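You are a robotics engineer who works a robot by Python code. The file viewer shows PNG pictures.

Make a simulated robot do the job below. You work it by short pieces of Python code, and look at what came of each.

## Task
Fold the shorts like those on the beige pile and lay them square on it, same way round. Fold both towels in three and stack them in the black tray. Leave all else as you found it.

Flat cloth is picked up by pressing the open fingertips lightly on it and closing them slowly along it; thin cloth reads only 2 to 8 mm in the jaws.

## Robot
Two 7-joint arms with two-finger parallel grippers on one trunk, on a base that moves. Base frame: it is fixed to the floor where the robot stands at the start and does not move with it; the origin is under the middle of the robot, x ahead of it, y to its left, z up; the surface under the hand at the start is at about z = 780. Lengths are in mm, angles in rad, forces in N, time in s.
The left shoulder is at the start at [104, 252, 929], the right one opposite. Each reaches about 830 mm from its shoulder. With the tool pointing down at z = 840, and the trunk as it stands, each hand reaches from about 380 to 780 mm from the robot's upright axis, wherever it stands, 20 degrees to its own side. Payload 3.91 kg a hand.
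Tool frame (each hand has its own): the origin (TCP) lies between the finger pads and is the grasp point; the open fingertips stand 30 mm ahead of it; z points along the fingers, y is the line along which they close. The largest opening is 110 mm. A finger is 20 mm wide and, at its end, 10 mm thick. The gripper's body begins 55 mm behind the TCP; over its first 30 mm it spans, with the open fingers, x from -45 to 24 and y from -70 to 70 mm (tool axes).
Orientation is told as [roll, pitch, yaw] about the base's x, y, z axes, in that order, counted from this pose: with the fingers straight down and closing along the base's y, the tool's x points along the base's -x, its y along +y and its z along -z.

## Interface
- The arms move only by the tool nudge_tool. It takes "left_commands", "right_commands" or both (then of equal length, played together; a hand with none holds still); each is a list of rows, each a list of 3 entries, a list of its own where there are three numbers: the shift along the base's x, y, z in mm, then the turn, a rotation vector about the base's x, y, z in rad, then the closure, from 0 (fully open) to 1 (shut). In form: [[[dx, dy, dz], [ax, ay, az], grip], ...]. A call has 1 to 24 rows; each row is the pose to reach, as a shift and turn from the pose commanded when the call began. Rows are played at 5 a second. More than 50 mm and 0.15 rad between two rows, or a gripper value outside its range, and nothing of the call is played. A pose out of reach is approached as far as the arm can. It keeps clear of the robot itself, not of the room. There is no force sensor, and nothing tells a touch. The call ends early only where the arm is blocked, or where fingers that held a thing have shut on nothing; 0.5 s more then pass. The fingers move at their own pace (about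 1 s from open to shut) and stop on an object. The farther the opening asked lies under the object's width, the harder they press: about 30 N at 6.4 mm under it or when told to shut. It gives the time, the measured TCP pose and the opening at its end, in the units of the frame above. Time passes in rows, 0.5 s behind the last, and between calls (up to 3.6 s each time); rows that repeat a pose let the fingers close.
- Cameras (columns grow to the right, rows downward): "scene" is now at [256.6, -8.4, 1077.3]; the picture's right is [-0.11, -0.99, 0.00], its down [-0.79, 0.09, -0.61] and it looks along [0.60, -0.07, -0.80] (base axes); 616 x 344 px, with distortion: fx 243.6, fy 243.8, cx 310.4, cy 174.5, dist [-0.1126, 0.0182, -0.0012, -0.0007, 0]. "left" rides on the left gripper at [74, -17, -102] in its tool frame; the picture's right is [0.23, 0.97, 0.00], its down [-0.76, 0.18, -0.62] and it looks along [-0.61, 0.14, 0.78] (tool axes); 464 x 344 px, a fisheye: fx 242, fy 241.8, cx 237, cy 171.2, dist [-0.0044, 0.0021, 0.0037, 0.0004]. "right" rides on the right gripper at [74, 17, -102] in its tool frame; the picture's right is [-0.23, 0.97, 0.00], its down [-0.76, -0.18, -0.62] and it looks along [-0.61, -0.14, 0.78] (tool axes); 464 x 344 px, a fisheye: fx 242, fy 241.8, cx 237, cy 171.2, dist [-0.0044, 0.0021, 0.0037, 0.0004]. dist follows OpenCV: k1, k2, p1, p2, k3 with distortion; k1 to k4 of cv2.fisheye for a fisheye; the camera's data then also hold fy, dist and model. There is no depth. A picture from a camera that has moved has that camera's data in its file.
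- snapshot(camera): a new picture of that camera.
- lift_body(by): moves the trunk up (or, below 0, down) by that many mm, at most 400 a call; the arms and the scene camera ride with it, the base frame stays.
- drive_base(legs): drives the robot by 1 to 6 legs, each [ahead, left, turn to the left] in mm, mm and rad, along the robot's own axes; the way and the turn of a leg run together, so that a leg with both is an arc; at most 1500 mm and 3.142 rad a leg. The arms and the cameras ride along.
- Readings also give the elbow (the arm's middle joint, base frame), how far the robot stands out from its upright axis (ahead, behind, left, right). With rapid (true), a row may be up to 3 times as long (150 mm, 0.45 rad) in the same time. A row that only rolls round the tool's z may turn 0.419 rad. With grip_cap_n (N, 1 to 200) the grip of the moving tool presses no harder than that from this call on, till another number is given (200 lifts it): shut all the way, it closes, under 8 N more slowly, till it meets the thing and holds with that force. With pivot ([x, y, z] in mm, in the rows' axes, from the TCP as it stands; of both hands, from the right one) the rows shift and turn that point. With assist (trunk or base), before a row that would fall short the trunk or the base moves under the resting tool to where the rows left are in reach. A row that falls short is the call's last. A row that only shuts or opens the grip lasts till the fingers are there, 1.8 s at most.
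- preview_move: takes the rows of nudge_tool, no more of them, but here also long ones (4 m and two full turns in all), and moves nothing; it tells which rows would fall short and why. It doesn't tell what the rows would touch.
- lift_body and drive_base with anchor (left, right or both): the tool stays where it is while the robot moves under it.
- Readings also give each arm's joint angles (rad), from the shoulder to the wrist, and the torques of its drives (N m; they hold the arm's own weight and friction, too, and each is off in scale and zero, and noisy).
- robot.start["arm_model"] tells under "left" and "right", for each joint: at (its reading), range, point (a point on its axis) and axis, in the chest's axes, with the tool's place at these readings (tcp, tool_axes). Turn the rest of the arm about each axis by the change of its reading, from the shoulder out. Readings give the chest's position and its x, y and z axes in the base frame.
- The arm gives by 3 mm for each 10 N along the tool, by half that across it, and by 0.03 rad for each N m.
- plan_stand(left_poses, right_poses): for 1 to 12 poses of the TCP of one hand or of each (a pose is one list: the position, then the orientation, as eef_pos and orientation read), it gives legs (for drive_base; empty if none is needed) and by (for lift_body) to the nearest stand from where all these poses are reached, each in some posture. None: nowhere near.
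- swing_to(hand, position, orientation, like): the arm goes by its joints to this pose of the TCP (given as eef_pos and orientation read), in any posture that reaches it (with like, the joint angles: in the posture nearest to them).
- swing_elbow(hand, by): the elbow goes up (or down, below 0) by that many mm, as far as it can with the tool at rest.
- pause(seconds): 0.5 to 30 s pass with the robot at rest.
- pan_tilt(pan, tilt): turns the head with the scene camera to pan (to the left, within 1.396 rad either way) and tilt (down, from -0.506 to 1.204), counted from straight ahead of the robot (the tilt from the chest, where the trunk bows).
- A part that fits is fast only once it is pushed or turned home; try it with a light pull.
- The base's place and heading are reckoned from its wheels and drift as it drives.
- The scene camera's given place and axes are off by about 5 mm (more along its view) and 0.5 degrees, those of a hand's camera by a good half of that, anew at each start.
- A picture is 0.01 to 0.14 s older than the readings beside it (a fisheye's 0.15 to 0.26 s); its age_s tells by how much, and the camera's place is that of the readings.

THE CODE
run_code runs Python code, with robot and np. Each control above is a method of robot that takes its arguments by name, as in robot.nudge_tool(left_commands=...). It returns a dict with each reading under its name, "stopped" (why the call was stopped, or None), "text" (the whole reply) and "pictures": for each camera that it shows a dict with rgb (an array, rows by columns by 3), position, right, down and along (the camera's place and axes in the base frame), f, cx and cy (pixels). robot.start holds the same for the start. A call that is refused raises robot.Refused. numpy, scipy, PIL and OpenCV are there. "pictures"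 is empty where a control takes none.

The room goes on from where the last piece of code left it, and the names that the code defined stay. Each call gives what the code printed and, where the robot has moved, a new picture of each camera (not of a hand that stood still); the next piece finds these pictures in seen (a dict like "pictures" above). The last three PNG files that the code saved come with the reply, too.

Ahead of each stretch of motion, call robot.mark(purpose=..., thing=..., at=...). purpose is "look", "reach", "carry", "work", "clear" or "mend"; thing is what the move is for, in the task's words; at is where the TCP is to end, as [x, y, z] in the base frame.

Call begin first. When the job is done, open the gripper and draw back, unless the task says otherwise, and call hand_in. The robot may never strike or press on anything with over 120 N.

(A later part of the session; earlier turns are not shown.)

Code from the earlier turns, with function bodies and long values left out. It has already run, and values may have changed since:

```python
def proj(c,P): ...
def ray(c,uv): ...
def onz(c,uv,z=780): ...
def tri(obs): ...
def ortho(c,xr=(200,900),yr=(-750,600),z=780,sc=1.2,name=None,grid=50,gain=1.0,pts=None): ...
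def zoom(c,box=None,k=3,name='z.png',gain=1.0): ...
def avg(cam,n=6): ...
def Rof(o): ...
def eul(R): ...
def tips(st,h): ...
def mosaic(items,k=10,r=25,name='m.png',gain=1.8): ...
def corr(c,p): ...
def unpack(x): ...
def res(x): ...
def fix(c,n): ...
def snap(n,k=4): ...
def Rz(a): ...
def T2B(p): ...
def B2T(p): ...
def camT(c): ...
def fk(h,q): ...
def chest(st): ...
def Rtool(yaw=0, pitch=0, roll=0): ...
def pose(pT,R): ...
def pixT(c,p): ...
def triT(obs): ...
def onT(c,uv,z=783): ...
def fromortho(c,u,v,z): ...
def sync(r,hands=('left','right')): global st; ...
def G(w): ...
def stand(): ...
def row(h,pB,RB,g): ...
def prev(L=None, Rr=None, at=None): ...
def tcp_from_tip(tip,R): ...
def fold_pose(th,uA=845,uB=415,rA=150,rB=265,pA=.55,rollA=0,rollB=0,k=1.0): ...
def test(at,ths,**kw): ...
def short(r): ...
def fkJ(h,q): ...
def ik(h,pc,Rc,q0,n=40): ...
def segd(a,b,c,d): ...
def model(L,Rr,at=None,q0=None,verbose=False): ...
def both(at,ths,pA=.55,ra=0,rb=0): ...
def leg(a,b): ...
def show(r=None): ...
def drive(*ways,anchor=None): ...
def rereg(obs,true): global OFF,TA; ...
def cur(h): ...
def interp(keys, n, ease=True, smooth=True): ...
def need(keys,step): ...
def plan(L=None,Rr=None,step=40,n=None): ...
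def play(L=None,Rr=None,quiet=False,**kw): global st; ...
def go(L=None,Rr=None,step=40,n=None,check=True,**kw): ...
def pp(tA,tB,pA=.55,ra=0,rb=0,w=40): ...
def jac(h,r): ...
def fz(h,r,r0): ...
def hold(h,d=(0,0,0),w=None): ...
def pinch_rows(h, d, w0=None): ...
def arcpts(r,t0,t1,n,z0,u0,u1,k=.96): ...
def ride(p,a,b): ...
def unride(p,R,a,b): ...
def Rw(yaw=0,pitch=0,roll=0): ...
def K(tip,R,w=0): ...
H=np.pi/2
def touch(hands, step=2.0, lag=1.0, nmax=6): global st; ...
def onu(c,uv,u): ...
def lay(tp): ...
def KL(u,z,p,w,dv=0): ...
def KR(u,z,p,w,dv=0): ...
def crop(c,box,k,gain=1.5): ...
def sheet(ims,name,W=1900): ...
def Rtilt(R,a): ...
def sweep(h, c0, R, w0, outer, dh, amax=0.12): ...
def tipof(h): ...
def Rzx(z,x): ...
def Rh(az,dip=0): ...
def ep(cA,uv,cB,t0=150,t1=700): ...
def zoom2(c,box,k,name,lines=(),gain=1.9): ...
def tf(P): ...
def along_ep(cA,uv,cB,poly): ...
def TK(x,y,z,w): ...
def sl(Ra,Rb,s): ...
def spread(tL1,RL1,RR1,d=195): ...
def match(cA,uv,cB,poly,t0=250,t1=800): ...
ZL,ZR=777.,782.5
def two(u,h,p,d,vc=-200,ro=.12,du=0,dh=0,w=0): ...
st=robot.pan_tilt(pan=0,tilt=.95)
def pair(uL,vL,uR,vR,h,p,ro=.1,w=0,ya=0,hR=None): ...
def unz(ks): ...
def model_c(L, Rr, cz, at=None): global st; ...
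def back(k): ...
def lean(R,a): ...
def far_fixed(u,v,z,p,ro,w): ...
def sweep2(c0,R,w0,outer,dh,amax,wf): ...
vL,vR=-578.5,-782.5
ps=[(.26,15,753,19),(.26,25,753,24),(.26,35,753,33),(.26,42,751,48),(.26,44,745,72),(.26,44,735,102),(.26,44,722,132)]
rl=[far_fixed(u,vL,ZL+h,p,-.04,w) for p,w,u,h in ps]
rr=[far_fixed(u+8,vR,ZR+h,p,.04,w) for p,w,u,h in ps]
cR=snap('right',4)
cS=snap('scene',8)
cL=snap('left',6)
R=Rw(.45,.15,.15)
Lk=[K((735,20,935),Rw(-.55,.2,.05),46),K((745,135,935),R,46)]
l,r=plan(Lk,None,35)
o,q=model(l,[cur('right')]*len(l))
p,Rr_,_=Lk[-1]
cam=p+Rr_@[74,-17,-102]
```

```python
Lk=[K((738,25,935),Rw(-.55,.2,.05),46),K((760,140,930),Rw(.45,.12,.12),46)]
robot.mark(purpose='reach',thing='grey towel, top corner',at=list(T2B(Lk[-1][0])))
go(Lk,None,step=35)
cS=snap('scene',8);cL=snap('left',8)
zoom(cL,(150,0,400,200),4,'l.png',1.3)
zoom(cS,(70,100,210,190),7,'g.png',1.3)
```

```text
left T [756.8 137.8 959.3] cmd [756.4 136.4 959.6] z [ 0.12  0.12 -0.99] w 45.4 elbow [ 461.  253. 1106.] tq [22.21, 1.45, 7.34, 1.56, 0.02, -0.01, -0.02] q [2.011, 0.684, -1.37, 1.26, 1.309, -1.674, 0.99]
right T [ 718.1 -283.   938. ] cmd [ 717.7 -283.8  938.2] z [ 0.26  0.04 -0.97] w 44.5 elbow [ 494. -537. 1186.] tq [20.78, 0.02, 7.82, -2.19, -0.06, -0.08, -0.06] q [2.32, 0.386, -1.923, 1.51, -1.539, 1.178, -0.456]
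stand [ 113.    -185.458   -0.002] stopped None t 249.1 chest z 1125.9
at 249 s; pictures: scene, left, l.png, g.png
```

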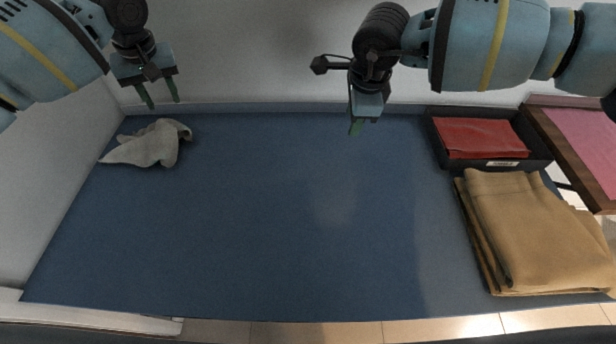

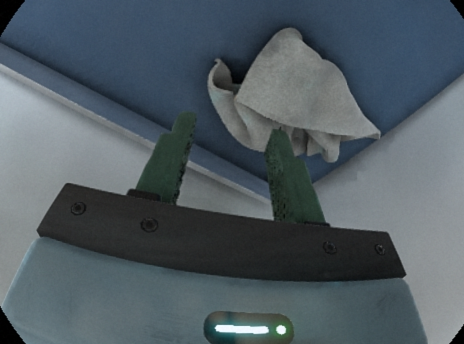

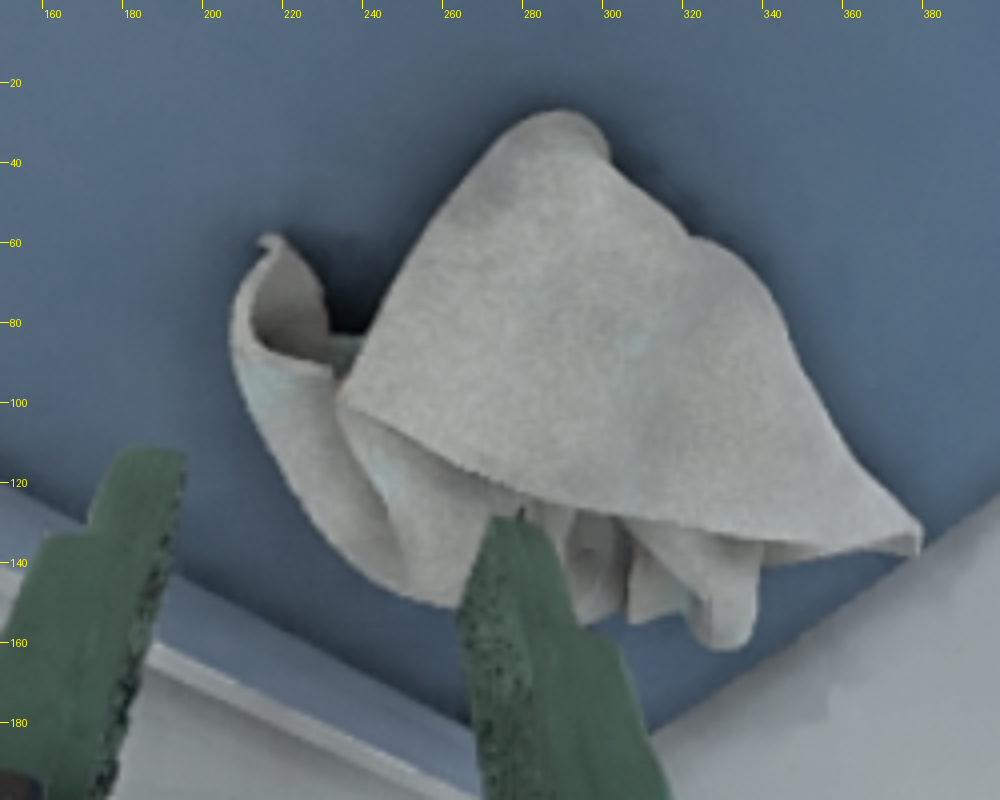

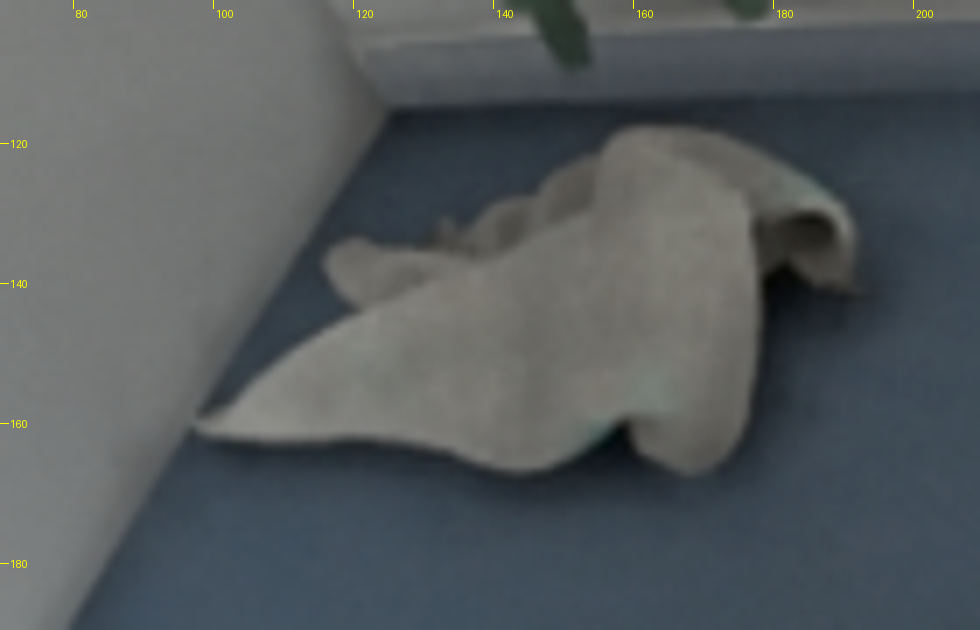

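```python
cL=snap('left',16);cS=snap('scene',16)
def zc(c,box,k,name,lo=20,hi=190,g=1.0):
    d=dict(c);d['rgb']=np.clip((c['rgb'].astype(float)-lo)/(hi-lo)*255,0,255);zoom(d,box,k,name,g)
zc(cL,(195,45,280,150),10,'l.png',10,175,1.2)
zc(cS,(150,110,200,150),18,'g.png',5,130,1.2)
zc(cL,(280,110,390,170),9,'l2.png',10,175,1.2)
print('b',triT([(cS,(177,130)),(cL,(235,98))]),'c',triT([(cS,(193,141)),(cL,(214,60))]),'a',triT([(cS,(97.5,160)),(cL,(379,133))]))
```

```text
b (array([790.1, 168.5, 821.2]), [[-0.4, 0.2], [-1.1, -0.1]]) c (array([779.2, 131.6, 788.9]), [[-0.2, 0.1], [-0.6, 0.0]]) a (array([705.7, 379.4, 798.3]), [[1.1, 0.5], [1.1, 1.6]])
at 249 s; pictures: l.png, g.png, l2.png
```

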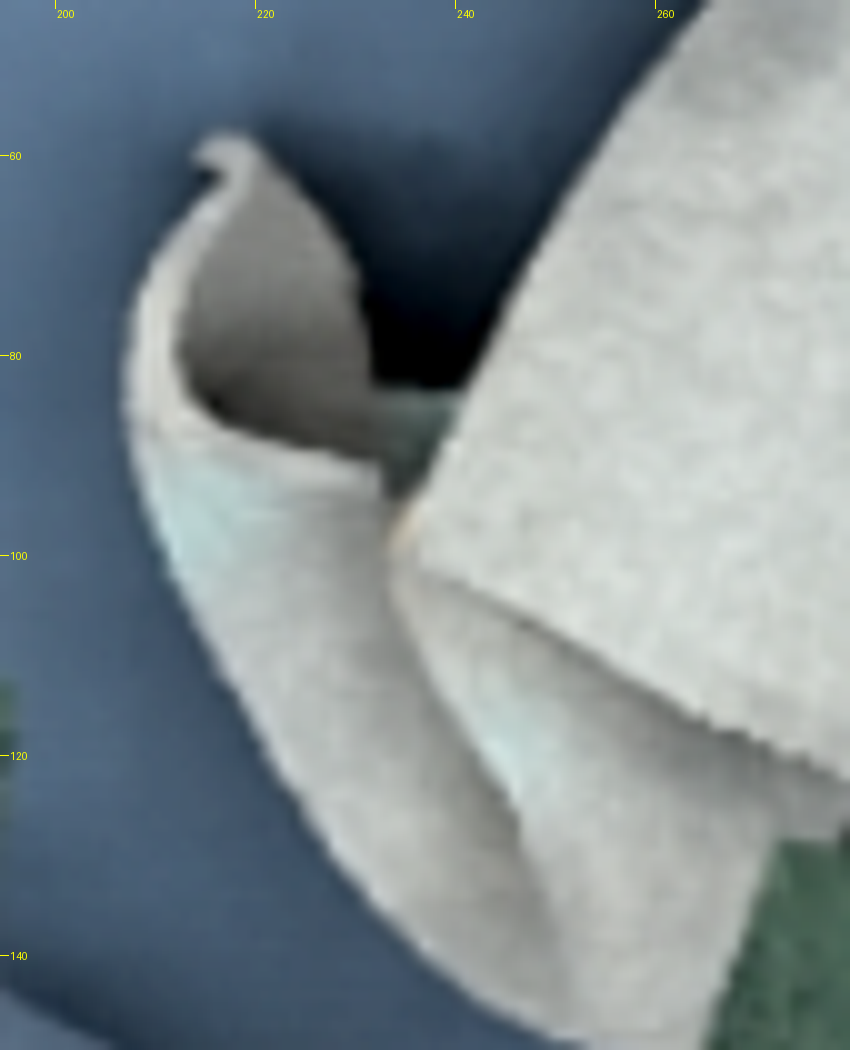

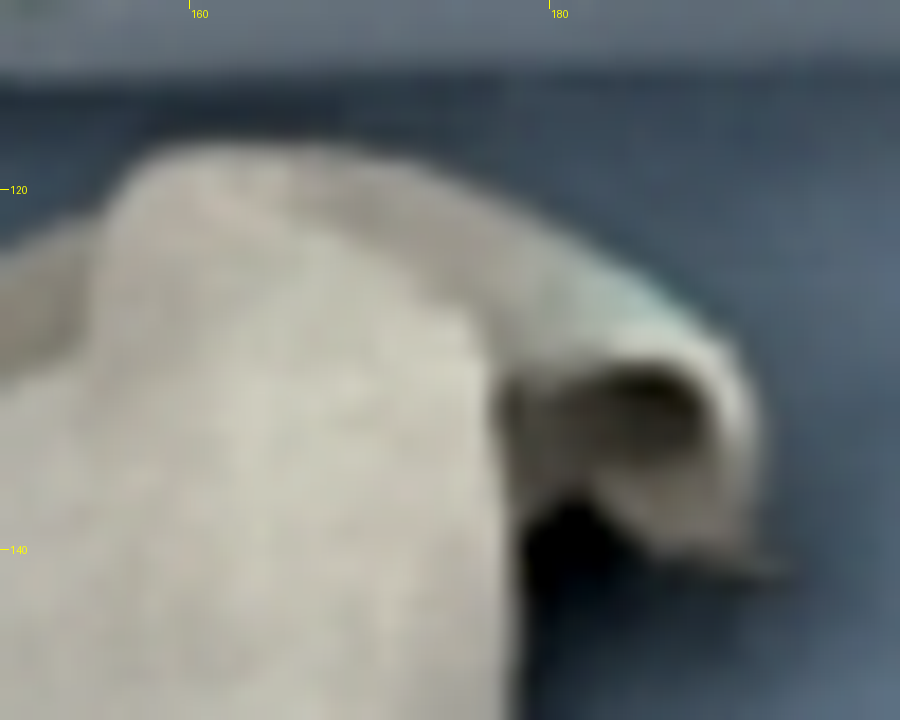

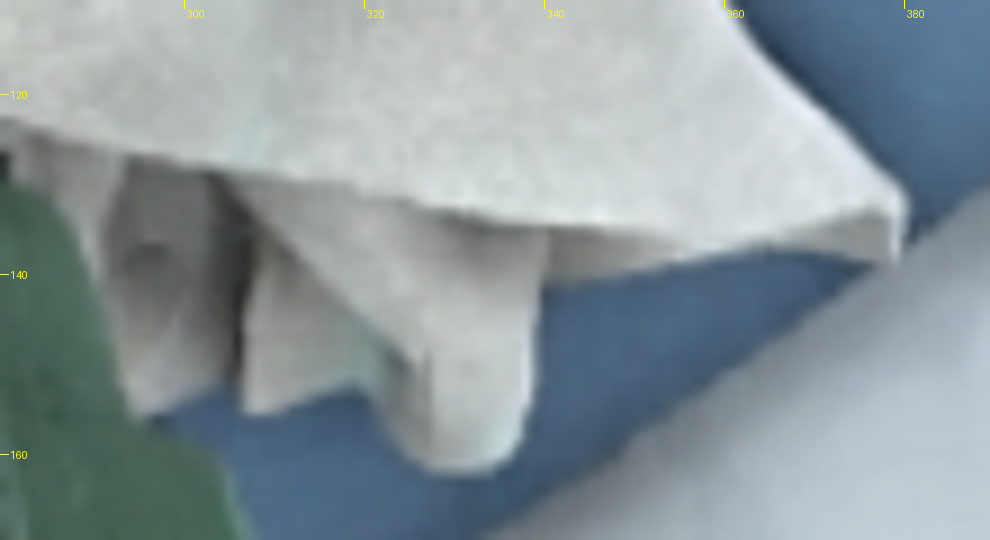

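```python
up=[(214,60),(217,62),(214,67),(210.5,74),(209.5,80),(211,85),(216,88),(224,90),(232,91.5)]
lo=[(214,60),(218,58),(222,61),(227,67),(230,73),(231.5,83),(240,84)]
upS=[(193,141),(190.5,139.5),(190.5,136),(190.3,132.5),(188.8,129.7),(186,128.5),(183,128.8),(180,130)]
loS=[(193,141),(190,141),(186,140),(183,138),(181.5,136.7),(179,138)]
for p in up: print('up',p,match(cL,p,cS,upS,180,360))
for p in lo: print('lo',p,match(cL,p,cS,loS,180,360),onT(cL,p,781).round())
for p in [(207,85),(213,107),(222,122),(235,138),(250,148),(245,122),(240,84),(250,65),(265,45),(288,28)]: print(p,[onT(cL,p,z).round()[0,:2] for z in (785,800,815)])
ortho(camT(cL),(660,920),(80,400),795,3,'o.png',20,1.2)
```

```text
up (214, 60) (array([777., 131., 795.]), np.float64(0.0))
up (217, 62) (array([752., 121., 861.]), np.float64(0.0))
up (214, 67) (array([789., 139., 780.]), np.float64(0.0))
up (210.5, 74) (array([790., 136., 802.]), np.float64(0.0))
up (209.5, 80) (array([783., 133., 832.]), np.float64(0.0))
up (211, 85) (array([788., 138., 828.]), np.float64(0.0))
up (216, 88) (array([823., 164., 756.]), np.float64(0.0))
up (224, 90) (array([786., 153., 826.]), np.float64(0.1))
up (232, 91.5) (array([784., 161., 824.]), np.float64(2.2))
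lo (214, 60) (array([778., 132., 791.]), np.float64(0.0)) [[782. 134. 781.]]
lo (218, 58) (array([771., 132., 798.]), np.float64(0.1)) [[777. 136. 781.]]
lo (222, 61) (array([770., 137., 801.]), np.float64(0.0)) [[777. 142. 781.]]
lo (227, 67) (array([772., 145., 803.]), np.float64(0.0)) [[780. 151. 781.]]
lo (230, 73) (array([775., 151., 807.]), np.float64(0.0)) [[784. 158. 781.]]
lo (231.5, 83) (array([786., 162., 800.]), np.float64(0.0)) [[794. 168. 781.]]
lo (240, 84) (array([782., 171., 798.]), np.float64(0.8)) [[789. 177. 781.]]
(207, 85) [array([812., 145.]), array([804., 142.]), array([797., 138.])]
(213, 107) [array([834., 169.]), array([825., 164.]), array([816., 160.])]
(222, 122) [array([846., 193.]), array([837., 186.]), array([828., 180.])]
(235, 138) [array([858., 224.]), array([848., 216.]), array([838., 208.])]
(250, 148) [array([860., 253.]), array([850., 243.]), array([839., 234.])]
(245, 122) [array([828., 217.]), array([819., 209.]), array([811., 202.])]
(240, 84) [array([787., 176.]), array([781., 170.]), array([775., 165.])]
(250, 65) [array([760., 169.]), array([756., 164.]), array([752., 159.])]
(265, 45) [array([731., 166.]), array([728., 161.]), array([726., 156.])]
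(288, 28) [array([700., 171.]), array([699., 166.]), array([698., 161.])]
at 249 s; pictures: o.png
```

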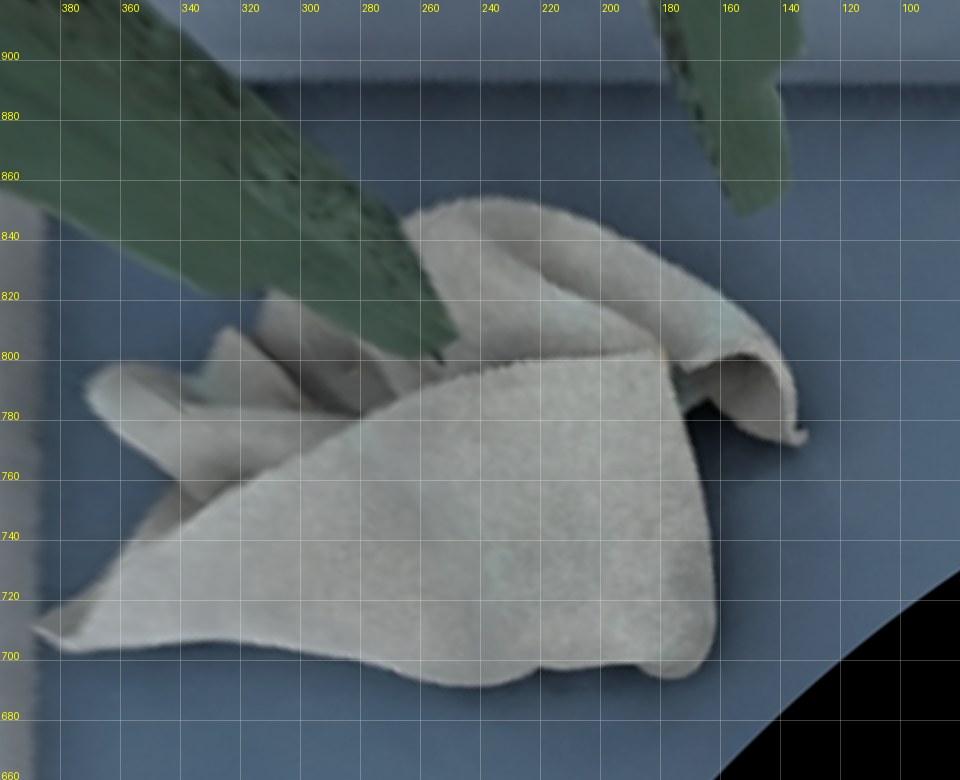

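```python
cL1=cL
Rc=Rz(.6)@Rw(0,.65,0)
Lk=[K((750,112,845),Rc,28)]
l,r=plan(Lk,None,18);o,q=model(l,[cur('right')]*len(l));print(len(l),o[::3],q['left'],short(prev(l,None)))
p,Rr_,_=Lk[-1];print('cam',p+Rr_@[74,-17,-102])
robot.mark(purpose='reach',thing='grey towel, corner',at=list(T2B(K((793,143,790),Rc)[0])))
go(Lk,None,step=18)
cL=snap('left',12)
zc(cL,(150,0,330,160),6,'l.png',10,175,1.2)
```

```text
11 [(406, 0, 0, 257), (380, 0, 0, 268), (352, 0, 0, 274), (332, 0, 0, 272)] [ 1.8311  0.7486 -1.53    1.7053  0.7297 -1.4897  1.6246] ok
cam [645.0466  19.5999 905.2993]
left T [735.2 102.1 868.4] cmd [735.  101.7 868.9] z [ 0.5   0.34 -0.8 ] w 29.1 elbow [ 441.  271. 1055.] tq [19.63, 3.51, 7.95, 1.9, -0.44, 0.1, -0.01] q [1.82, 0.749, -1.524, 1.703, 0.723, -1.487, 1.623]
right T [ 718.1 -283.1  938. ] cmd [ 717.7 -283.8  938.2] z [ 0.26  0.04 -0.97] w 44.5 elbow [ 494. -537. 1186.] tq [20.57, 0.27, 7.82, -2.18, -0.1, -0.11, -0.07] q [2.316, 0.384, -1.925, 1.508, -1.541, 1.175, -0.456]
stand [ 113.    -185.458   -0.002] stopped None t 251.8 chest z 1127.4
at 252 s; pictures: scene, left, l.png
```

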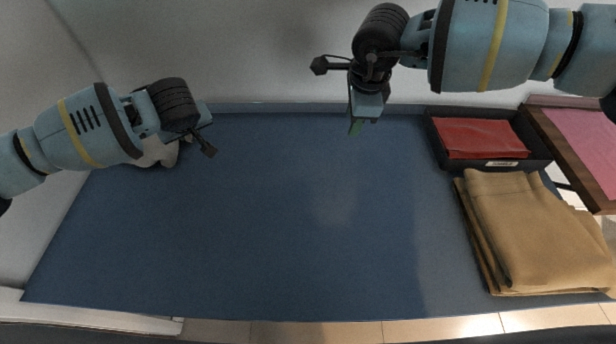

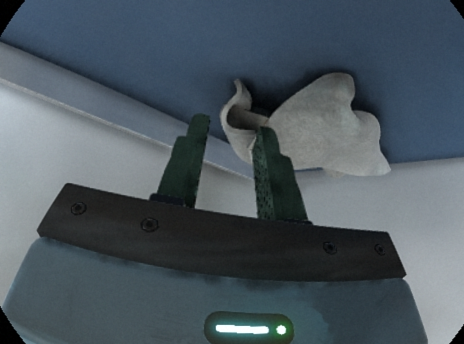

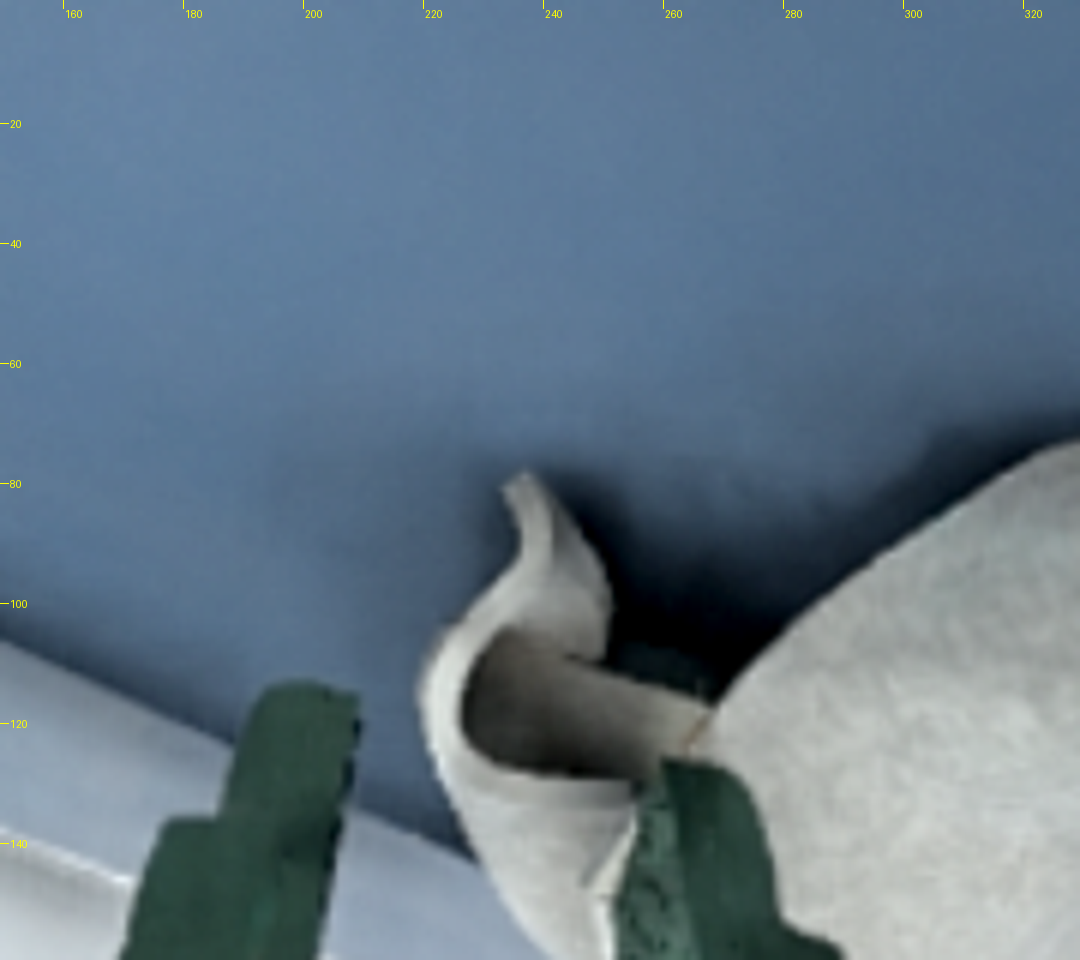

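```python
up2=[(235,80),(239,87),(238,94),(231,102),(225,109),(222.5,117),(225,125),(232,130),(245,131.5),(255,131)]
lo2=[(237,79),(242,83),(247,90),(251,99),(250,109)]
pL=B2T(st['left_eef_pos']);RLc=cur('left')[1];tipL=pL+RLc[:,2]*30
def tfl(P): return (RLc.T@(np.array(P)-tipL)).round(0)
P,e=triT([(cL1,(214.5,60)),(cL,(235,80))]);print('tip',P,e,tfl(P))
for p in up2:
    P,e=match(cL,p,cL1,up,120,320);print('up',p,P,e,tfl(P))
for p in lo2:
    P,e=match(cL,p,cL1,lo,120,320);print('lo',p,P,e,tfl(P),onT(cL,p,780).round())
for p in [(244,109),(255,112),(267,117)]:
    P,e=match(cL,p,cL1,[(222,80),(231,83),(241,83.5)],120,320);print('inner',p,P,e,tfl(P))
print('b',triT([(cL1,(235,98)),(cL,(266,121))]))
```

```text
tip [783.6 135.  775.2] [[-0.3, 0.0], [0.3, 0.0]] [10. -0. 80.]
up (235, 80) [835. 175. 728.] 0.0 [-13.   4. 157.]
up (239, 87) [826. 176. 741.] 0.1 [-16.  10. 142.]
up (238, 94) [777. 136. 792.] 0.1 [ 4.  4. 63.]
up (231, 102) [785. 136. 797.] 0.1 [-5. -0. 63.]
up (225, 109) [797. 140. 799.] 0.1 [-16.  -4.  69.]
up (222.5, 117) [794. 137. 809.] 1.5 [-18.  -4.  59.]
up (225, 125) [795. 141. 815.] 0.1 [-24.  -2.  56.]
up (232, 130) [769. 129. 831.] 0.1 [-12.   3.  26.]
up (245, 131.5) [790. 161. 814.] 0.1 [-30.  18.  61.]
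up (255, 131) [785. 169. 811.] 5.2 [-28.  27.  63.]
lo (237, 79) [783. 136. 774.] 0.2 [10.  1. 81.] [[776. 131. 780.]]
lo (242, 83) [778. 138. 779.] 0.0 [10.  5. 75.] [[777. 137. 780.]]
lo (247, 90) [778. 145. 782.] 0.1 [ 5. 11. 75.] [[780. 148. 780.]]
lo (251, 99) [781. 154. 786.] 0.0 [-4. 17. 76.] [[788. 161. 780.]]
lo (250, 109) [774. 148. 802.] 0.1 [-6. 16. 58.] [[801. 174. 780.]]
inner (244, 109) [792. 158. 791.] 0.0 [-16.  14.  79.]
inner (255, 112) [787. 168. 791.] 0.2 [-17.  25.  80.]
inner (267, 117) [778. 175. 795.] 4.1 [-16.  36.  75.]
b (array([797.5, 185.4, 790.1]), [[5.9, -1.7], [-7.3, 0.3]])
at 252 s; pictures: none, as the robot has not moved
```

```python
Rc=Rz(.6)@Rw(0,.75,0);g=np.array([792.6,141.8,783.])
Lk=[K(g-Rc[:,2]*28,Rc,27),K(g,Rc,27)]
l,r=plan(Lk,None,12);o,q=model(l,[cur('right')]*len(l));print(len(l),o[::3],q['left'])
robot.mark(purpose='reach',thing='grey towel, corner',at=list(T2B(Lk[-1][0])))
go(Lk,None,step=12)
cL=snap('left',8)
zc(cL,(170,60,310,200),7,'l.png',10,175,1.3)
```

```text
9 [(329, 0, 0, 270), (333, 0, 0, 265), (340, 0, 0, 258)] [ 1.7326  0.6866 -1.5872  1.4728  0.5522 -1.2879  1.6366]
left T [775.8 131.  805.1] cmd [775.7 130.3 805. ] z [ 0.56  0.39 -0.73] w 26.0 elbow [ 446.  254. 1027.] tq [20.19, 2.43, 7.57, 1.4, -0.51, -0.01, -0.07] q [1.735, 0.686, -1.588, 1.471, 0.552, -1.29, 1.639]
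right T [ 718.2 -283.   938. ] cmd [ 717.7 -283.8  938.2] z [ 0.26  0.04 -0.97] w 44.5 elbow [ 494. -537. 1186.] tq [20.6, 0.21, 7.69, -2.29, -0.07, -0.1, -0.05] q [2.316, 0.384, -1.925, 1.508, -1.541, 1.176, -0.456]
stand [ 113.    -185.458   -0.002] stopped None t 253.9 chest z 1127.1
at 254 s; pictures: scene, left, l.png
```

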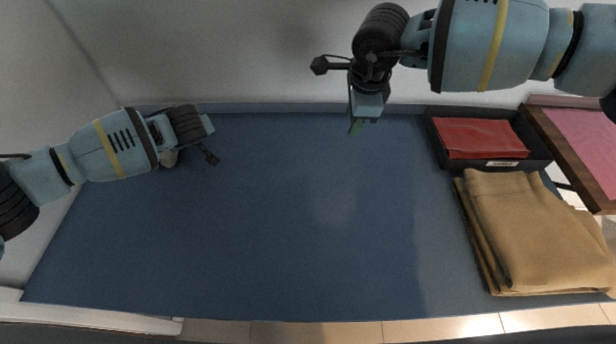

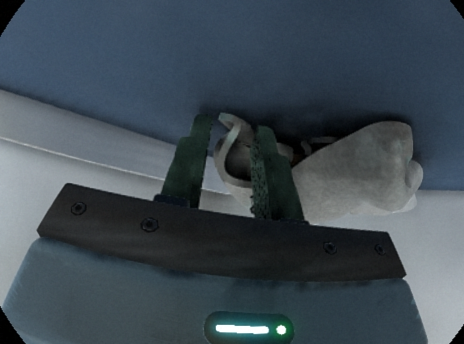

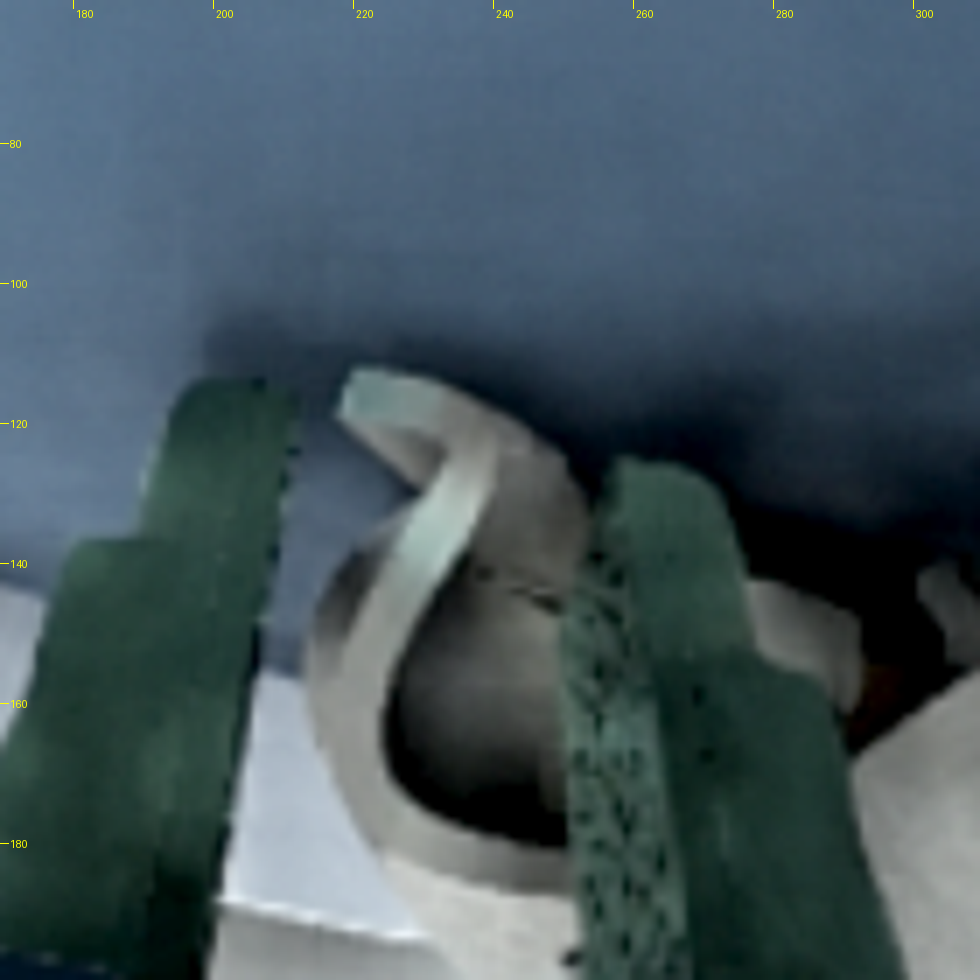

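```python
ax=np.array([np.cos(.6),np.sin(.6),0])
rows=[K(g+[0,0,-1.2],Rc,21),K(g+[0,0,-1.2],Rc,14),K(g+[0,0,-1.2],Rc,0),K(g+[0,0,-1],Rc,0),K(g+[0,0,0],Rc,0)]
robot.mark(purpose='work',thing='grey towel: pinch the corner',at=list(T2B(rows[-1][0])))
play(rows,None)
cL=snap('left',8)
zc(cL,(170,60,310,200),7,'l.png',10,175,1.3)
```

```text
left T [775.7 130.9 804.8] cmd [775.7 130.3 805. ] z [ 0.56  0.39 -0.73] w 3.9 elbow [ 446.  254. 1026.] tq [21.11, 3.38, 7.74, 2.03, -0.35, -0.13, -0.07] q [1.733, 0.686, -1.587, 1.471, 0.55, -1.29, 1.639]
right T [ 718.1 -283.   938.1] cmd [ 717.7 -283.8  938.2] z [ 0.26  0.04 -0.97] w 44.5 elbow [ 494. -537. 1186.] tq [20.58, 0.16, 7.82, -2.1, -0.09, -0.1, -0.06] q [2.316, 0.384, -1.925, 1.508, -1.541, 1.176, -0.456]
stand [ 113.    -185.458   -0.002] stopped None t 255.9 chest z 1127.1
at 256 s; pictures: scene, left, l.png
```

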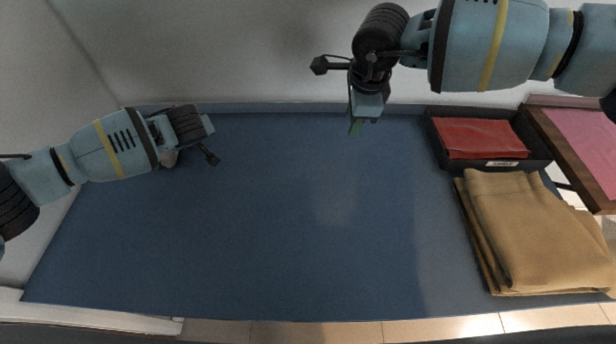

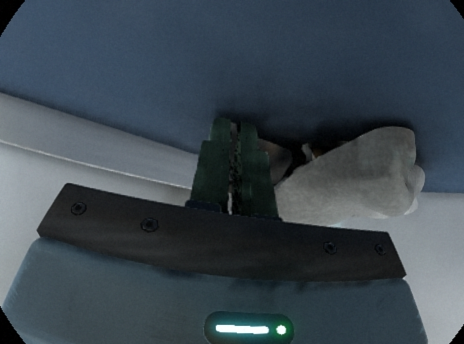

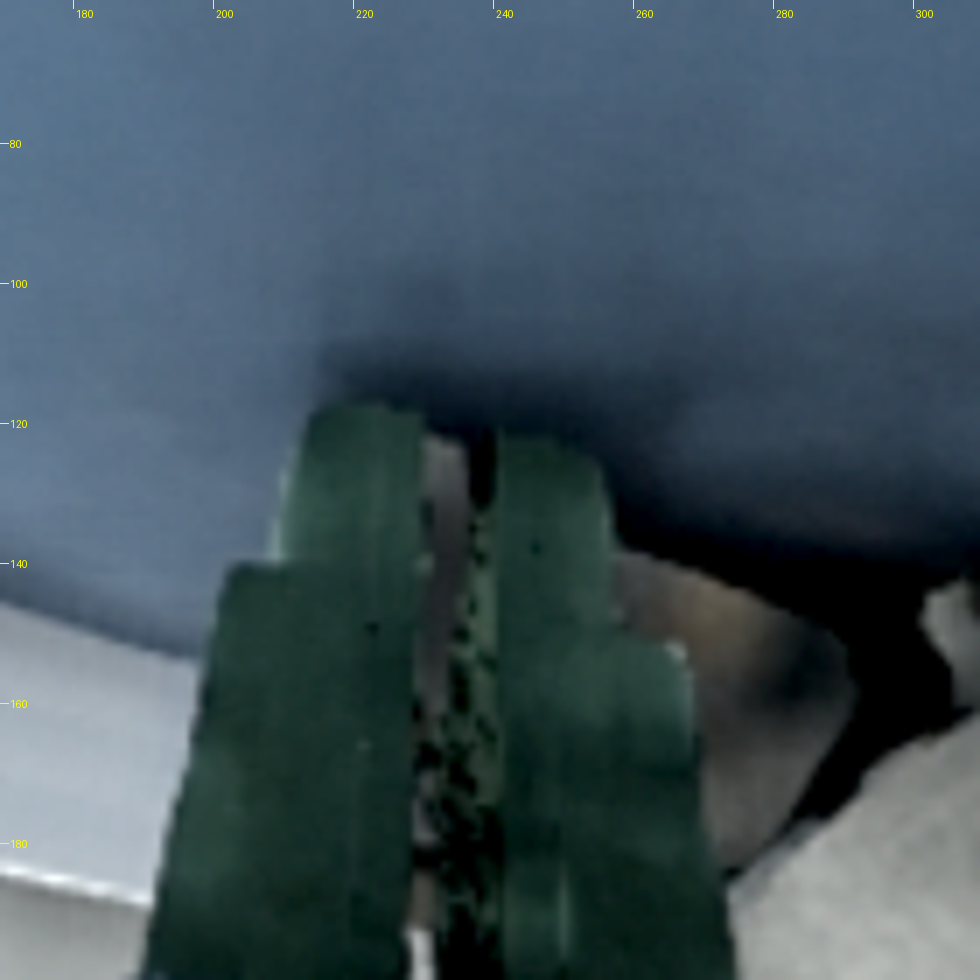

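```python
Rf=Rw(-H,.65,-.05)
Lk=[K((778,125,840),sl(Rc,Rf,.1),0),K((745,80,1010),sl(Rc,Rf,.42),0),K((715,15,1180),sl(Rc,Rf,.76),0),K((700,-30,1288),Rf,0)]
Rr0=cur('right')[1];Rv=Rh(1.45,.35)
Rk=[K((722,-280,925),sl(Rr0,Rv,.1),42),K((708,-262,995),sl(Rr0,Rv,.42),38),K((695,-235,1070),sl(Rr0,Rv,.76),33),K((688,-205,1115),Rv,30)]
l,r=plan(Lk,Rk,32);o,q=model(l,r);print(len(l),o[::3],q,short(prev(l[::-2][::-1],r[::-2][::-1])))
```

```text
25 [(343, 0, 0, 259), (342, 0, 0, 273), (345, 0, 0, 285), (344, 0, 1, 292), (331, 0, 1, 289), (308, 0, 0, 273), (291, 0, 0, 251), (281, 0, 0, 225), (276, 0, 0, 201)] {'left': array([ 2.6717,  0.505 , -1.3676,  1.4317,  1.5286, -1.7132, -0.6176]), 'right': array([ 2.0554,  0.6963, -1.3362,  1.6137, -0.8214,  0.7819, -0.7837])} ok
at 256 s; pictures: scene
```

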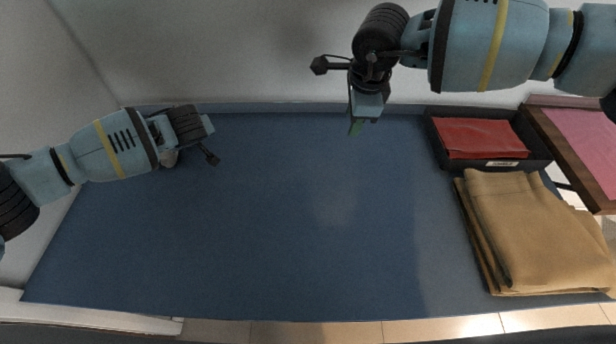

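```python
robot.mark(purpose='work',thing='grey towel: lift it by a corner to hang it out',at=list(T2B(Lk[-1][0])))
r=go(Lk,Rk,step=34)
st=robot.pan_tilt(pan=0,tilt=.62)
```

```text
left T [ 682.1  -28.2 1311.2] cmd [ 681.8  -28.8 1311.9] z [ 0.61 -0.04 -0.79] w 3.6 elbow [ 433.  202. 1296.] tq [19.06, -0.28, 6.16, -1.36, -0.38, 0.29, -0.17] q [2.67, 0.506, -1.367, 1.431, 1.527, -1.71, -0.618]
right T [ 684.9 -232.4 1125.3] cmd [ 684.6 -233.  1125.3] z [ 0.12  0.93 -0.34] w 29.6 elbow [ 457. -627. 1119.] tq [18.82, 0.6, 8.65, -0.02, 0.53, -0.68, -0.08] q [2.046, 0.693, -1.321, 1.614, -0.84, 0.785, -0.77]
stand [ 113.    -185.458   -0.002] stopped None t 261.0 chest z 1127.0
at 262 s; pictures: scene, right, left
```

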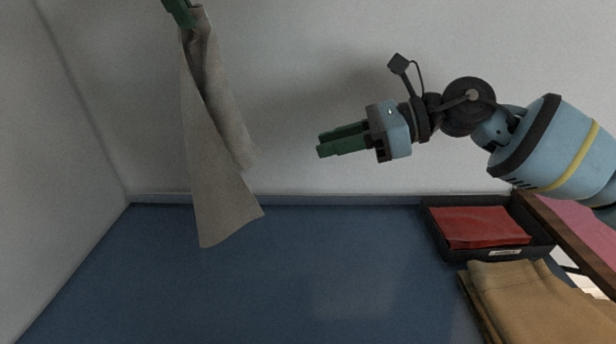

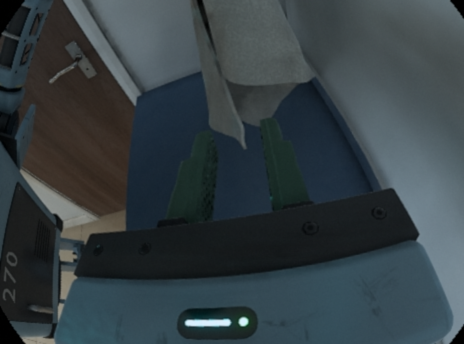

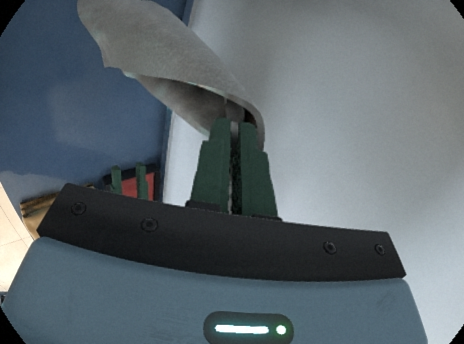

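```python
cS=snap('scene',12);cR=snap('right',12);cL=snap('left',8)
zc(cS,(150,0,290,260),4,'s.png',10,170,1.2)
zc(cR,(180,0,340,170),6,'r.png',10,150,1.2)
zc(cL,(60,0,300,180),4,'l.png',10,170,1.2)
```

```text
at 269 s; pictures: s.png, r.png, l.png
```

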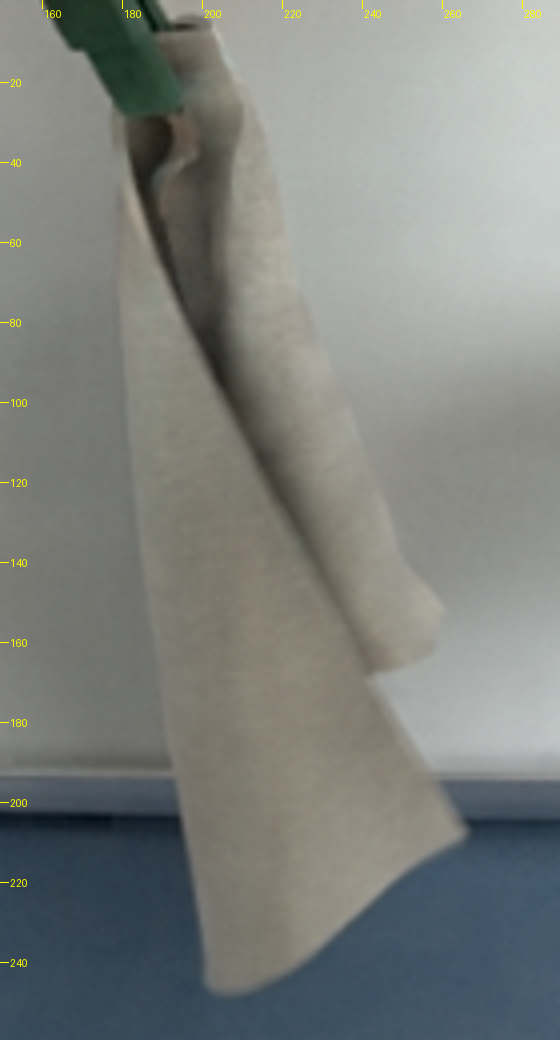

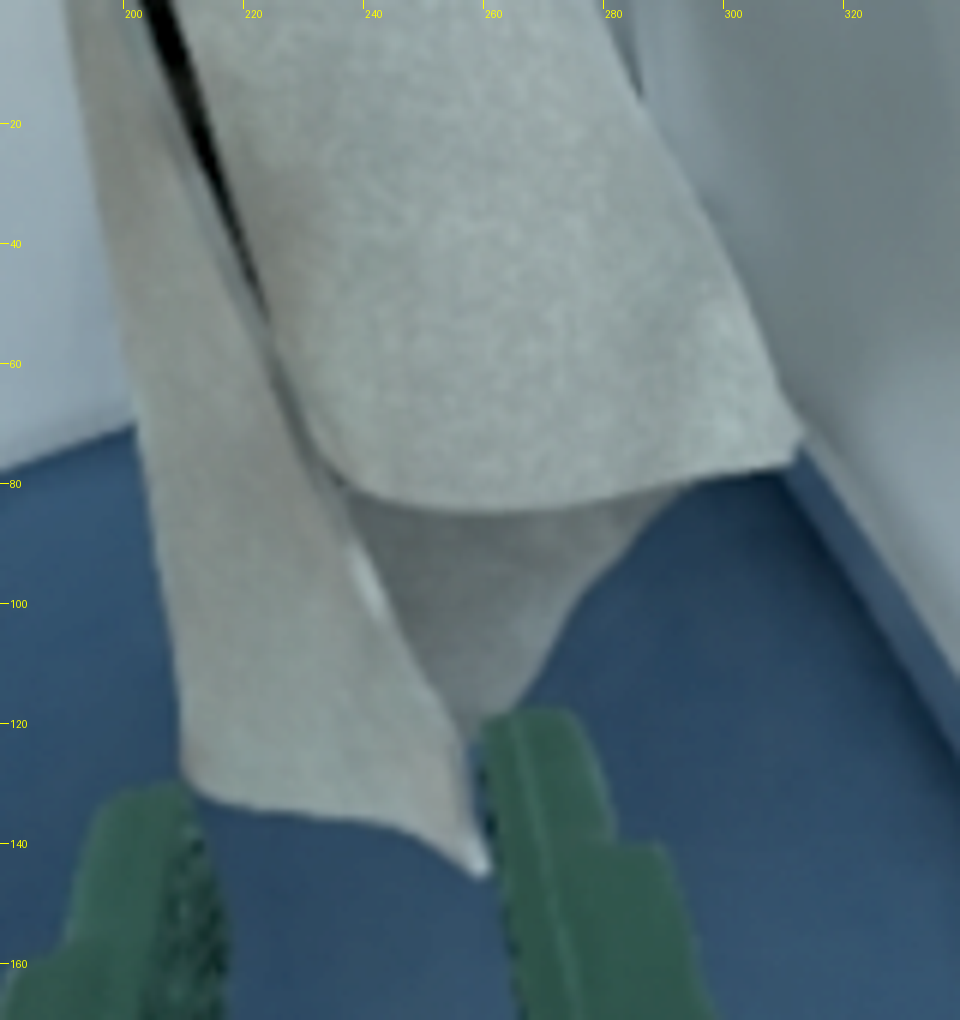

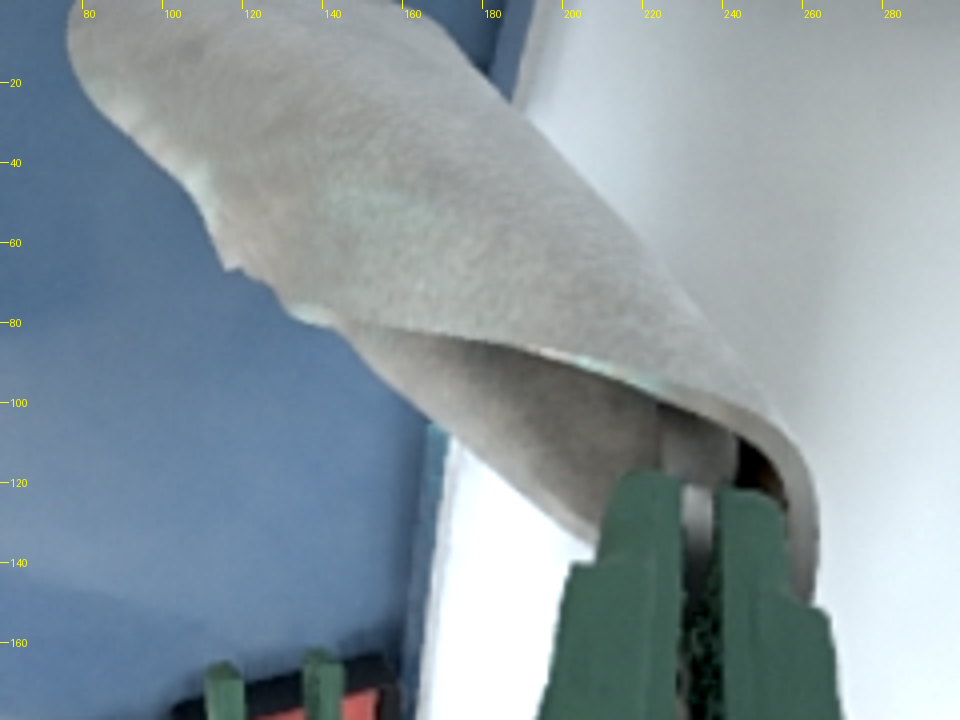

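```python
A,e=triT([(cS,(266.5,207.5)),(cR,(259.5,145))]);print('a',A,e,triT([(cS,(266.5,207.5)),(cR,(259.5,145)),(cL,(116,67))]))
eLong=[(201,0),(215,35),(226,62),(237,85),(243,102),(252,118),(257,135),(259.5,145)]
eShort=[(259.5,145),(252,141),(245,137.5),(232,135),(217,133),(210,128)]
for p in [(262,201),(255,190),(241,169),(228,140),(215,115)]: print('long',p,match(cS,p,cR,eLong,300,750))
for p in [(258,211),(248,218),(237,230),(225,241),(212,247),(202,247)]: print('short',p,match(cS,p,cR,eShort,300,750))
print('pleat',triT([(cS,(260,152)),(cR,(313,73))]))
print(tipof('left'),np.linalg.norm(A-tipof('left')))
```

```text
a [707.3 -99.4 958.2] [[-1.3, -1.2], [-0.2, 2.5]] (array([ 704.7, -101.2,  960.8]), [[-0.7, -1.2], [-2.0, 3.0], [1.3, -0.7]])
long (262, 201) (array([708., -94., 972.]), np.float64(0.2))
long (255, 190) (array([ 709.,  -84., 1000.]), np.float64(0.3))
long (241, 169) (array([ 701.,  -67., 1055.]), np.float64(0.2))
long (228, 140) (array([ 695.,  -56., 1117.]), np.float64(0.8))
long (215, 115) (array([ 693.,  -44., 1162.]), np.float64(3.5))
short (258, 211) (array([708., -83., 944.]), np.float64(0.1))
short (248, 218) (array([699., -61., 932.]), np.float64(0.1))
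short (237, 230) (array([700., -30., 893.]), np.float64(0.1))
short (225, 241) (array([694.,   2., 862.]), np.float64(0.1))
short (212, 247) (array([640.,   4., 909.]), np.float64(0.1))
short (202, 247) (array([637.,  22., 913.]), np.float64(5.0))
pleat (array([ 793.1,  -81.5, 1042.6]), [[-1.4, -2.4], [-0.5, 4.6]])
[ 700.  -30. 1288.] 337.10189854107904
at 269 s; pictures: none, as the robot has not moved
```

```python
Ra=Rh(1.57,.35);A=np.array([706.,-100,959.5]);gt=A+Ra[:,2]*25+Ra[:,0]*6
Rk=[K(gt-Ra[:,2]*85+[-3,0,22],Rh(1.55,.35),38),K(gt-Ra[:,2]*35,Ra,38),K(gt,Ra,38)]
l,r=plan(None,Rk,20);o,q=model([cur('left')]*len(r),r);print(len(r),o[::3],q['right'])
robot.mark(purpose='reach',thing='grey towel, second corner',at=list(T2B(Rk[-1][0])))
go(None,Rk,step=20)
cS=snap('scene',6);cR=snap('right',6)
zc(cS,(220,170,320,250),8,'s.png',10,170,1.2)
zc(cR,(160,50,320,210),6,'r.png',10,150,1.2)
```

```text
14 [(282, 0, 0, 201), (304, 0, 0, 201), (328, 0, 0, 201), (347, 0, 0, 201), (351, 0, 0, 201)] [ 1.7835  0.3034 -1.3646  1.2635 -0.8666  0.7367 -1.1066]
left T [ 681.8  -28.4 1311.4] cmd [ 681.8  -28.8 1311.9] z [ 0.61 -0.04 -0.79] w 3.6 elbow [ 433.  202. 1296.] tq [17.83, 0.51, 6.29, -1.7, -0.32, 0.43, -0.14] q [2.672, 0.504, -1.367, 1.431, 1.527, -1.712, -0.616]
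right T [ 706.7 -101.7  966.7] cmd [ 706.  -102.6  966.9] z [-0.    0.94 -0.34] w 38.6 elbow [ 498. -507. 1030.] tq [21.58, -0.94, 7.73, 2.1, 0.54, -0.5, -0.02] q [1.78, 0.297, -1.354, 1.253, -0.869, 0.747, -1.108]
stand [ 113.    -185.458   -0.002] stopped None t 271.8 chest z 1126.4
at 272 s; pictures: scene, right, s.png, r.png
```

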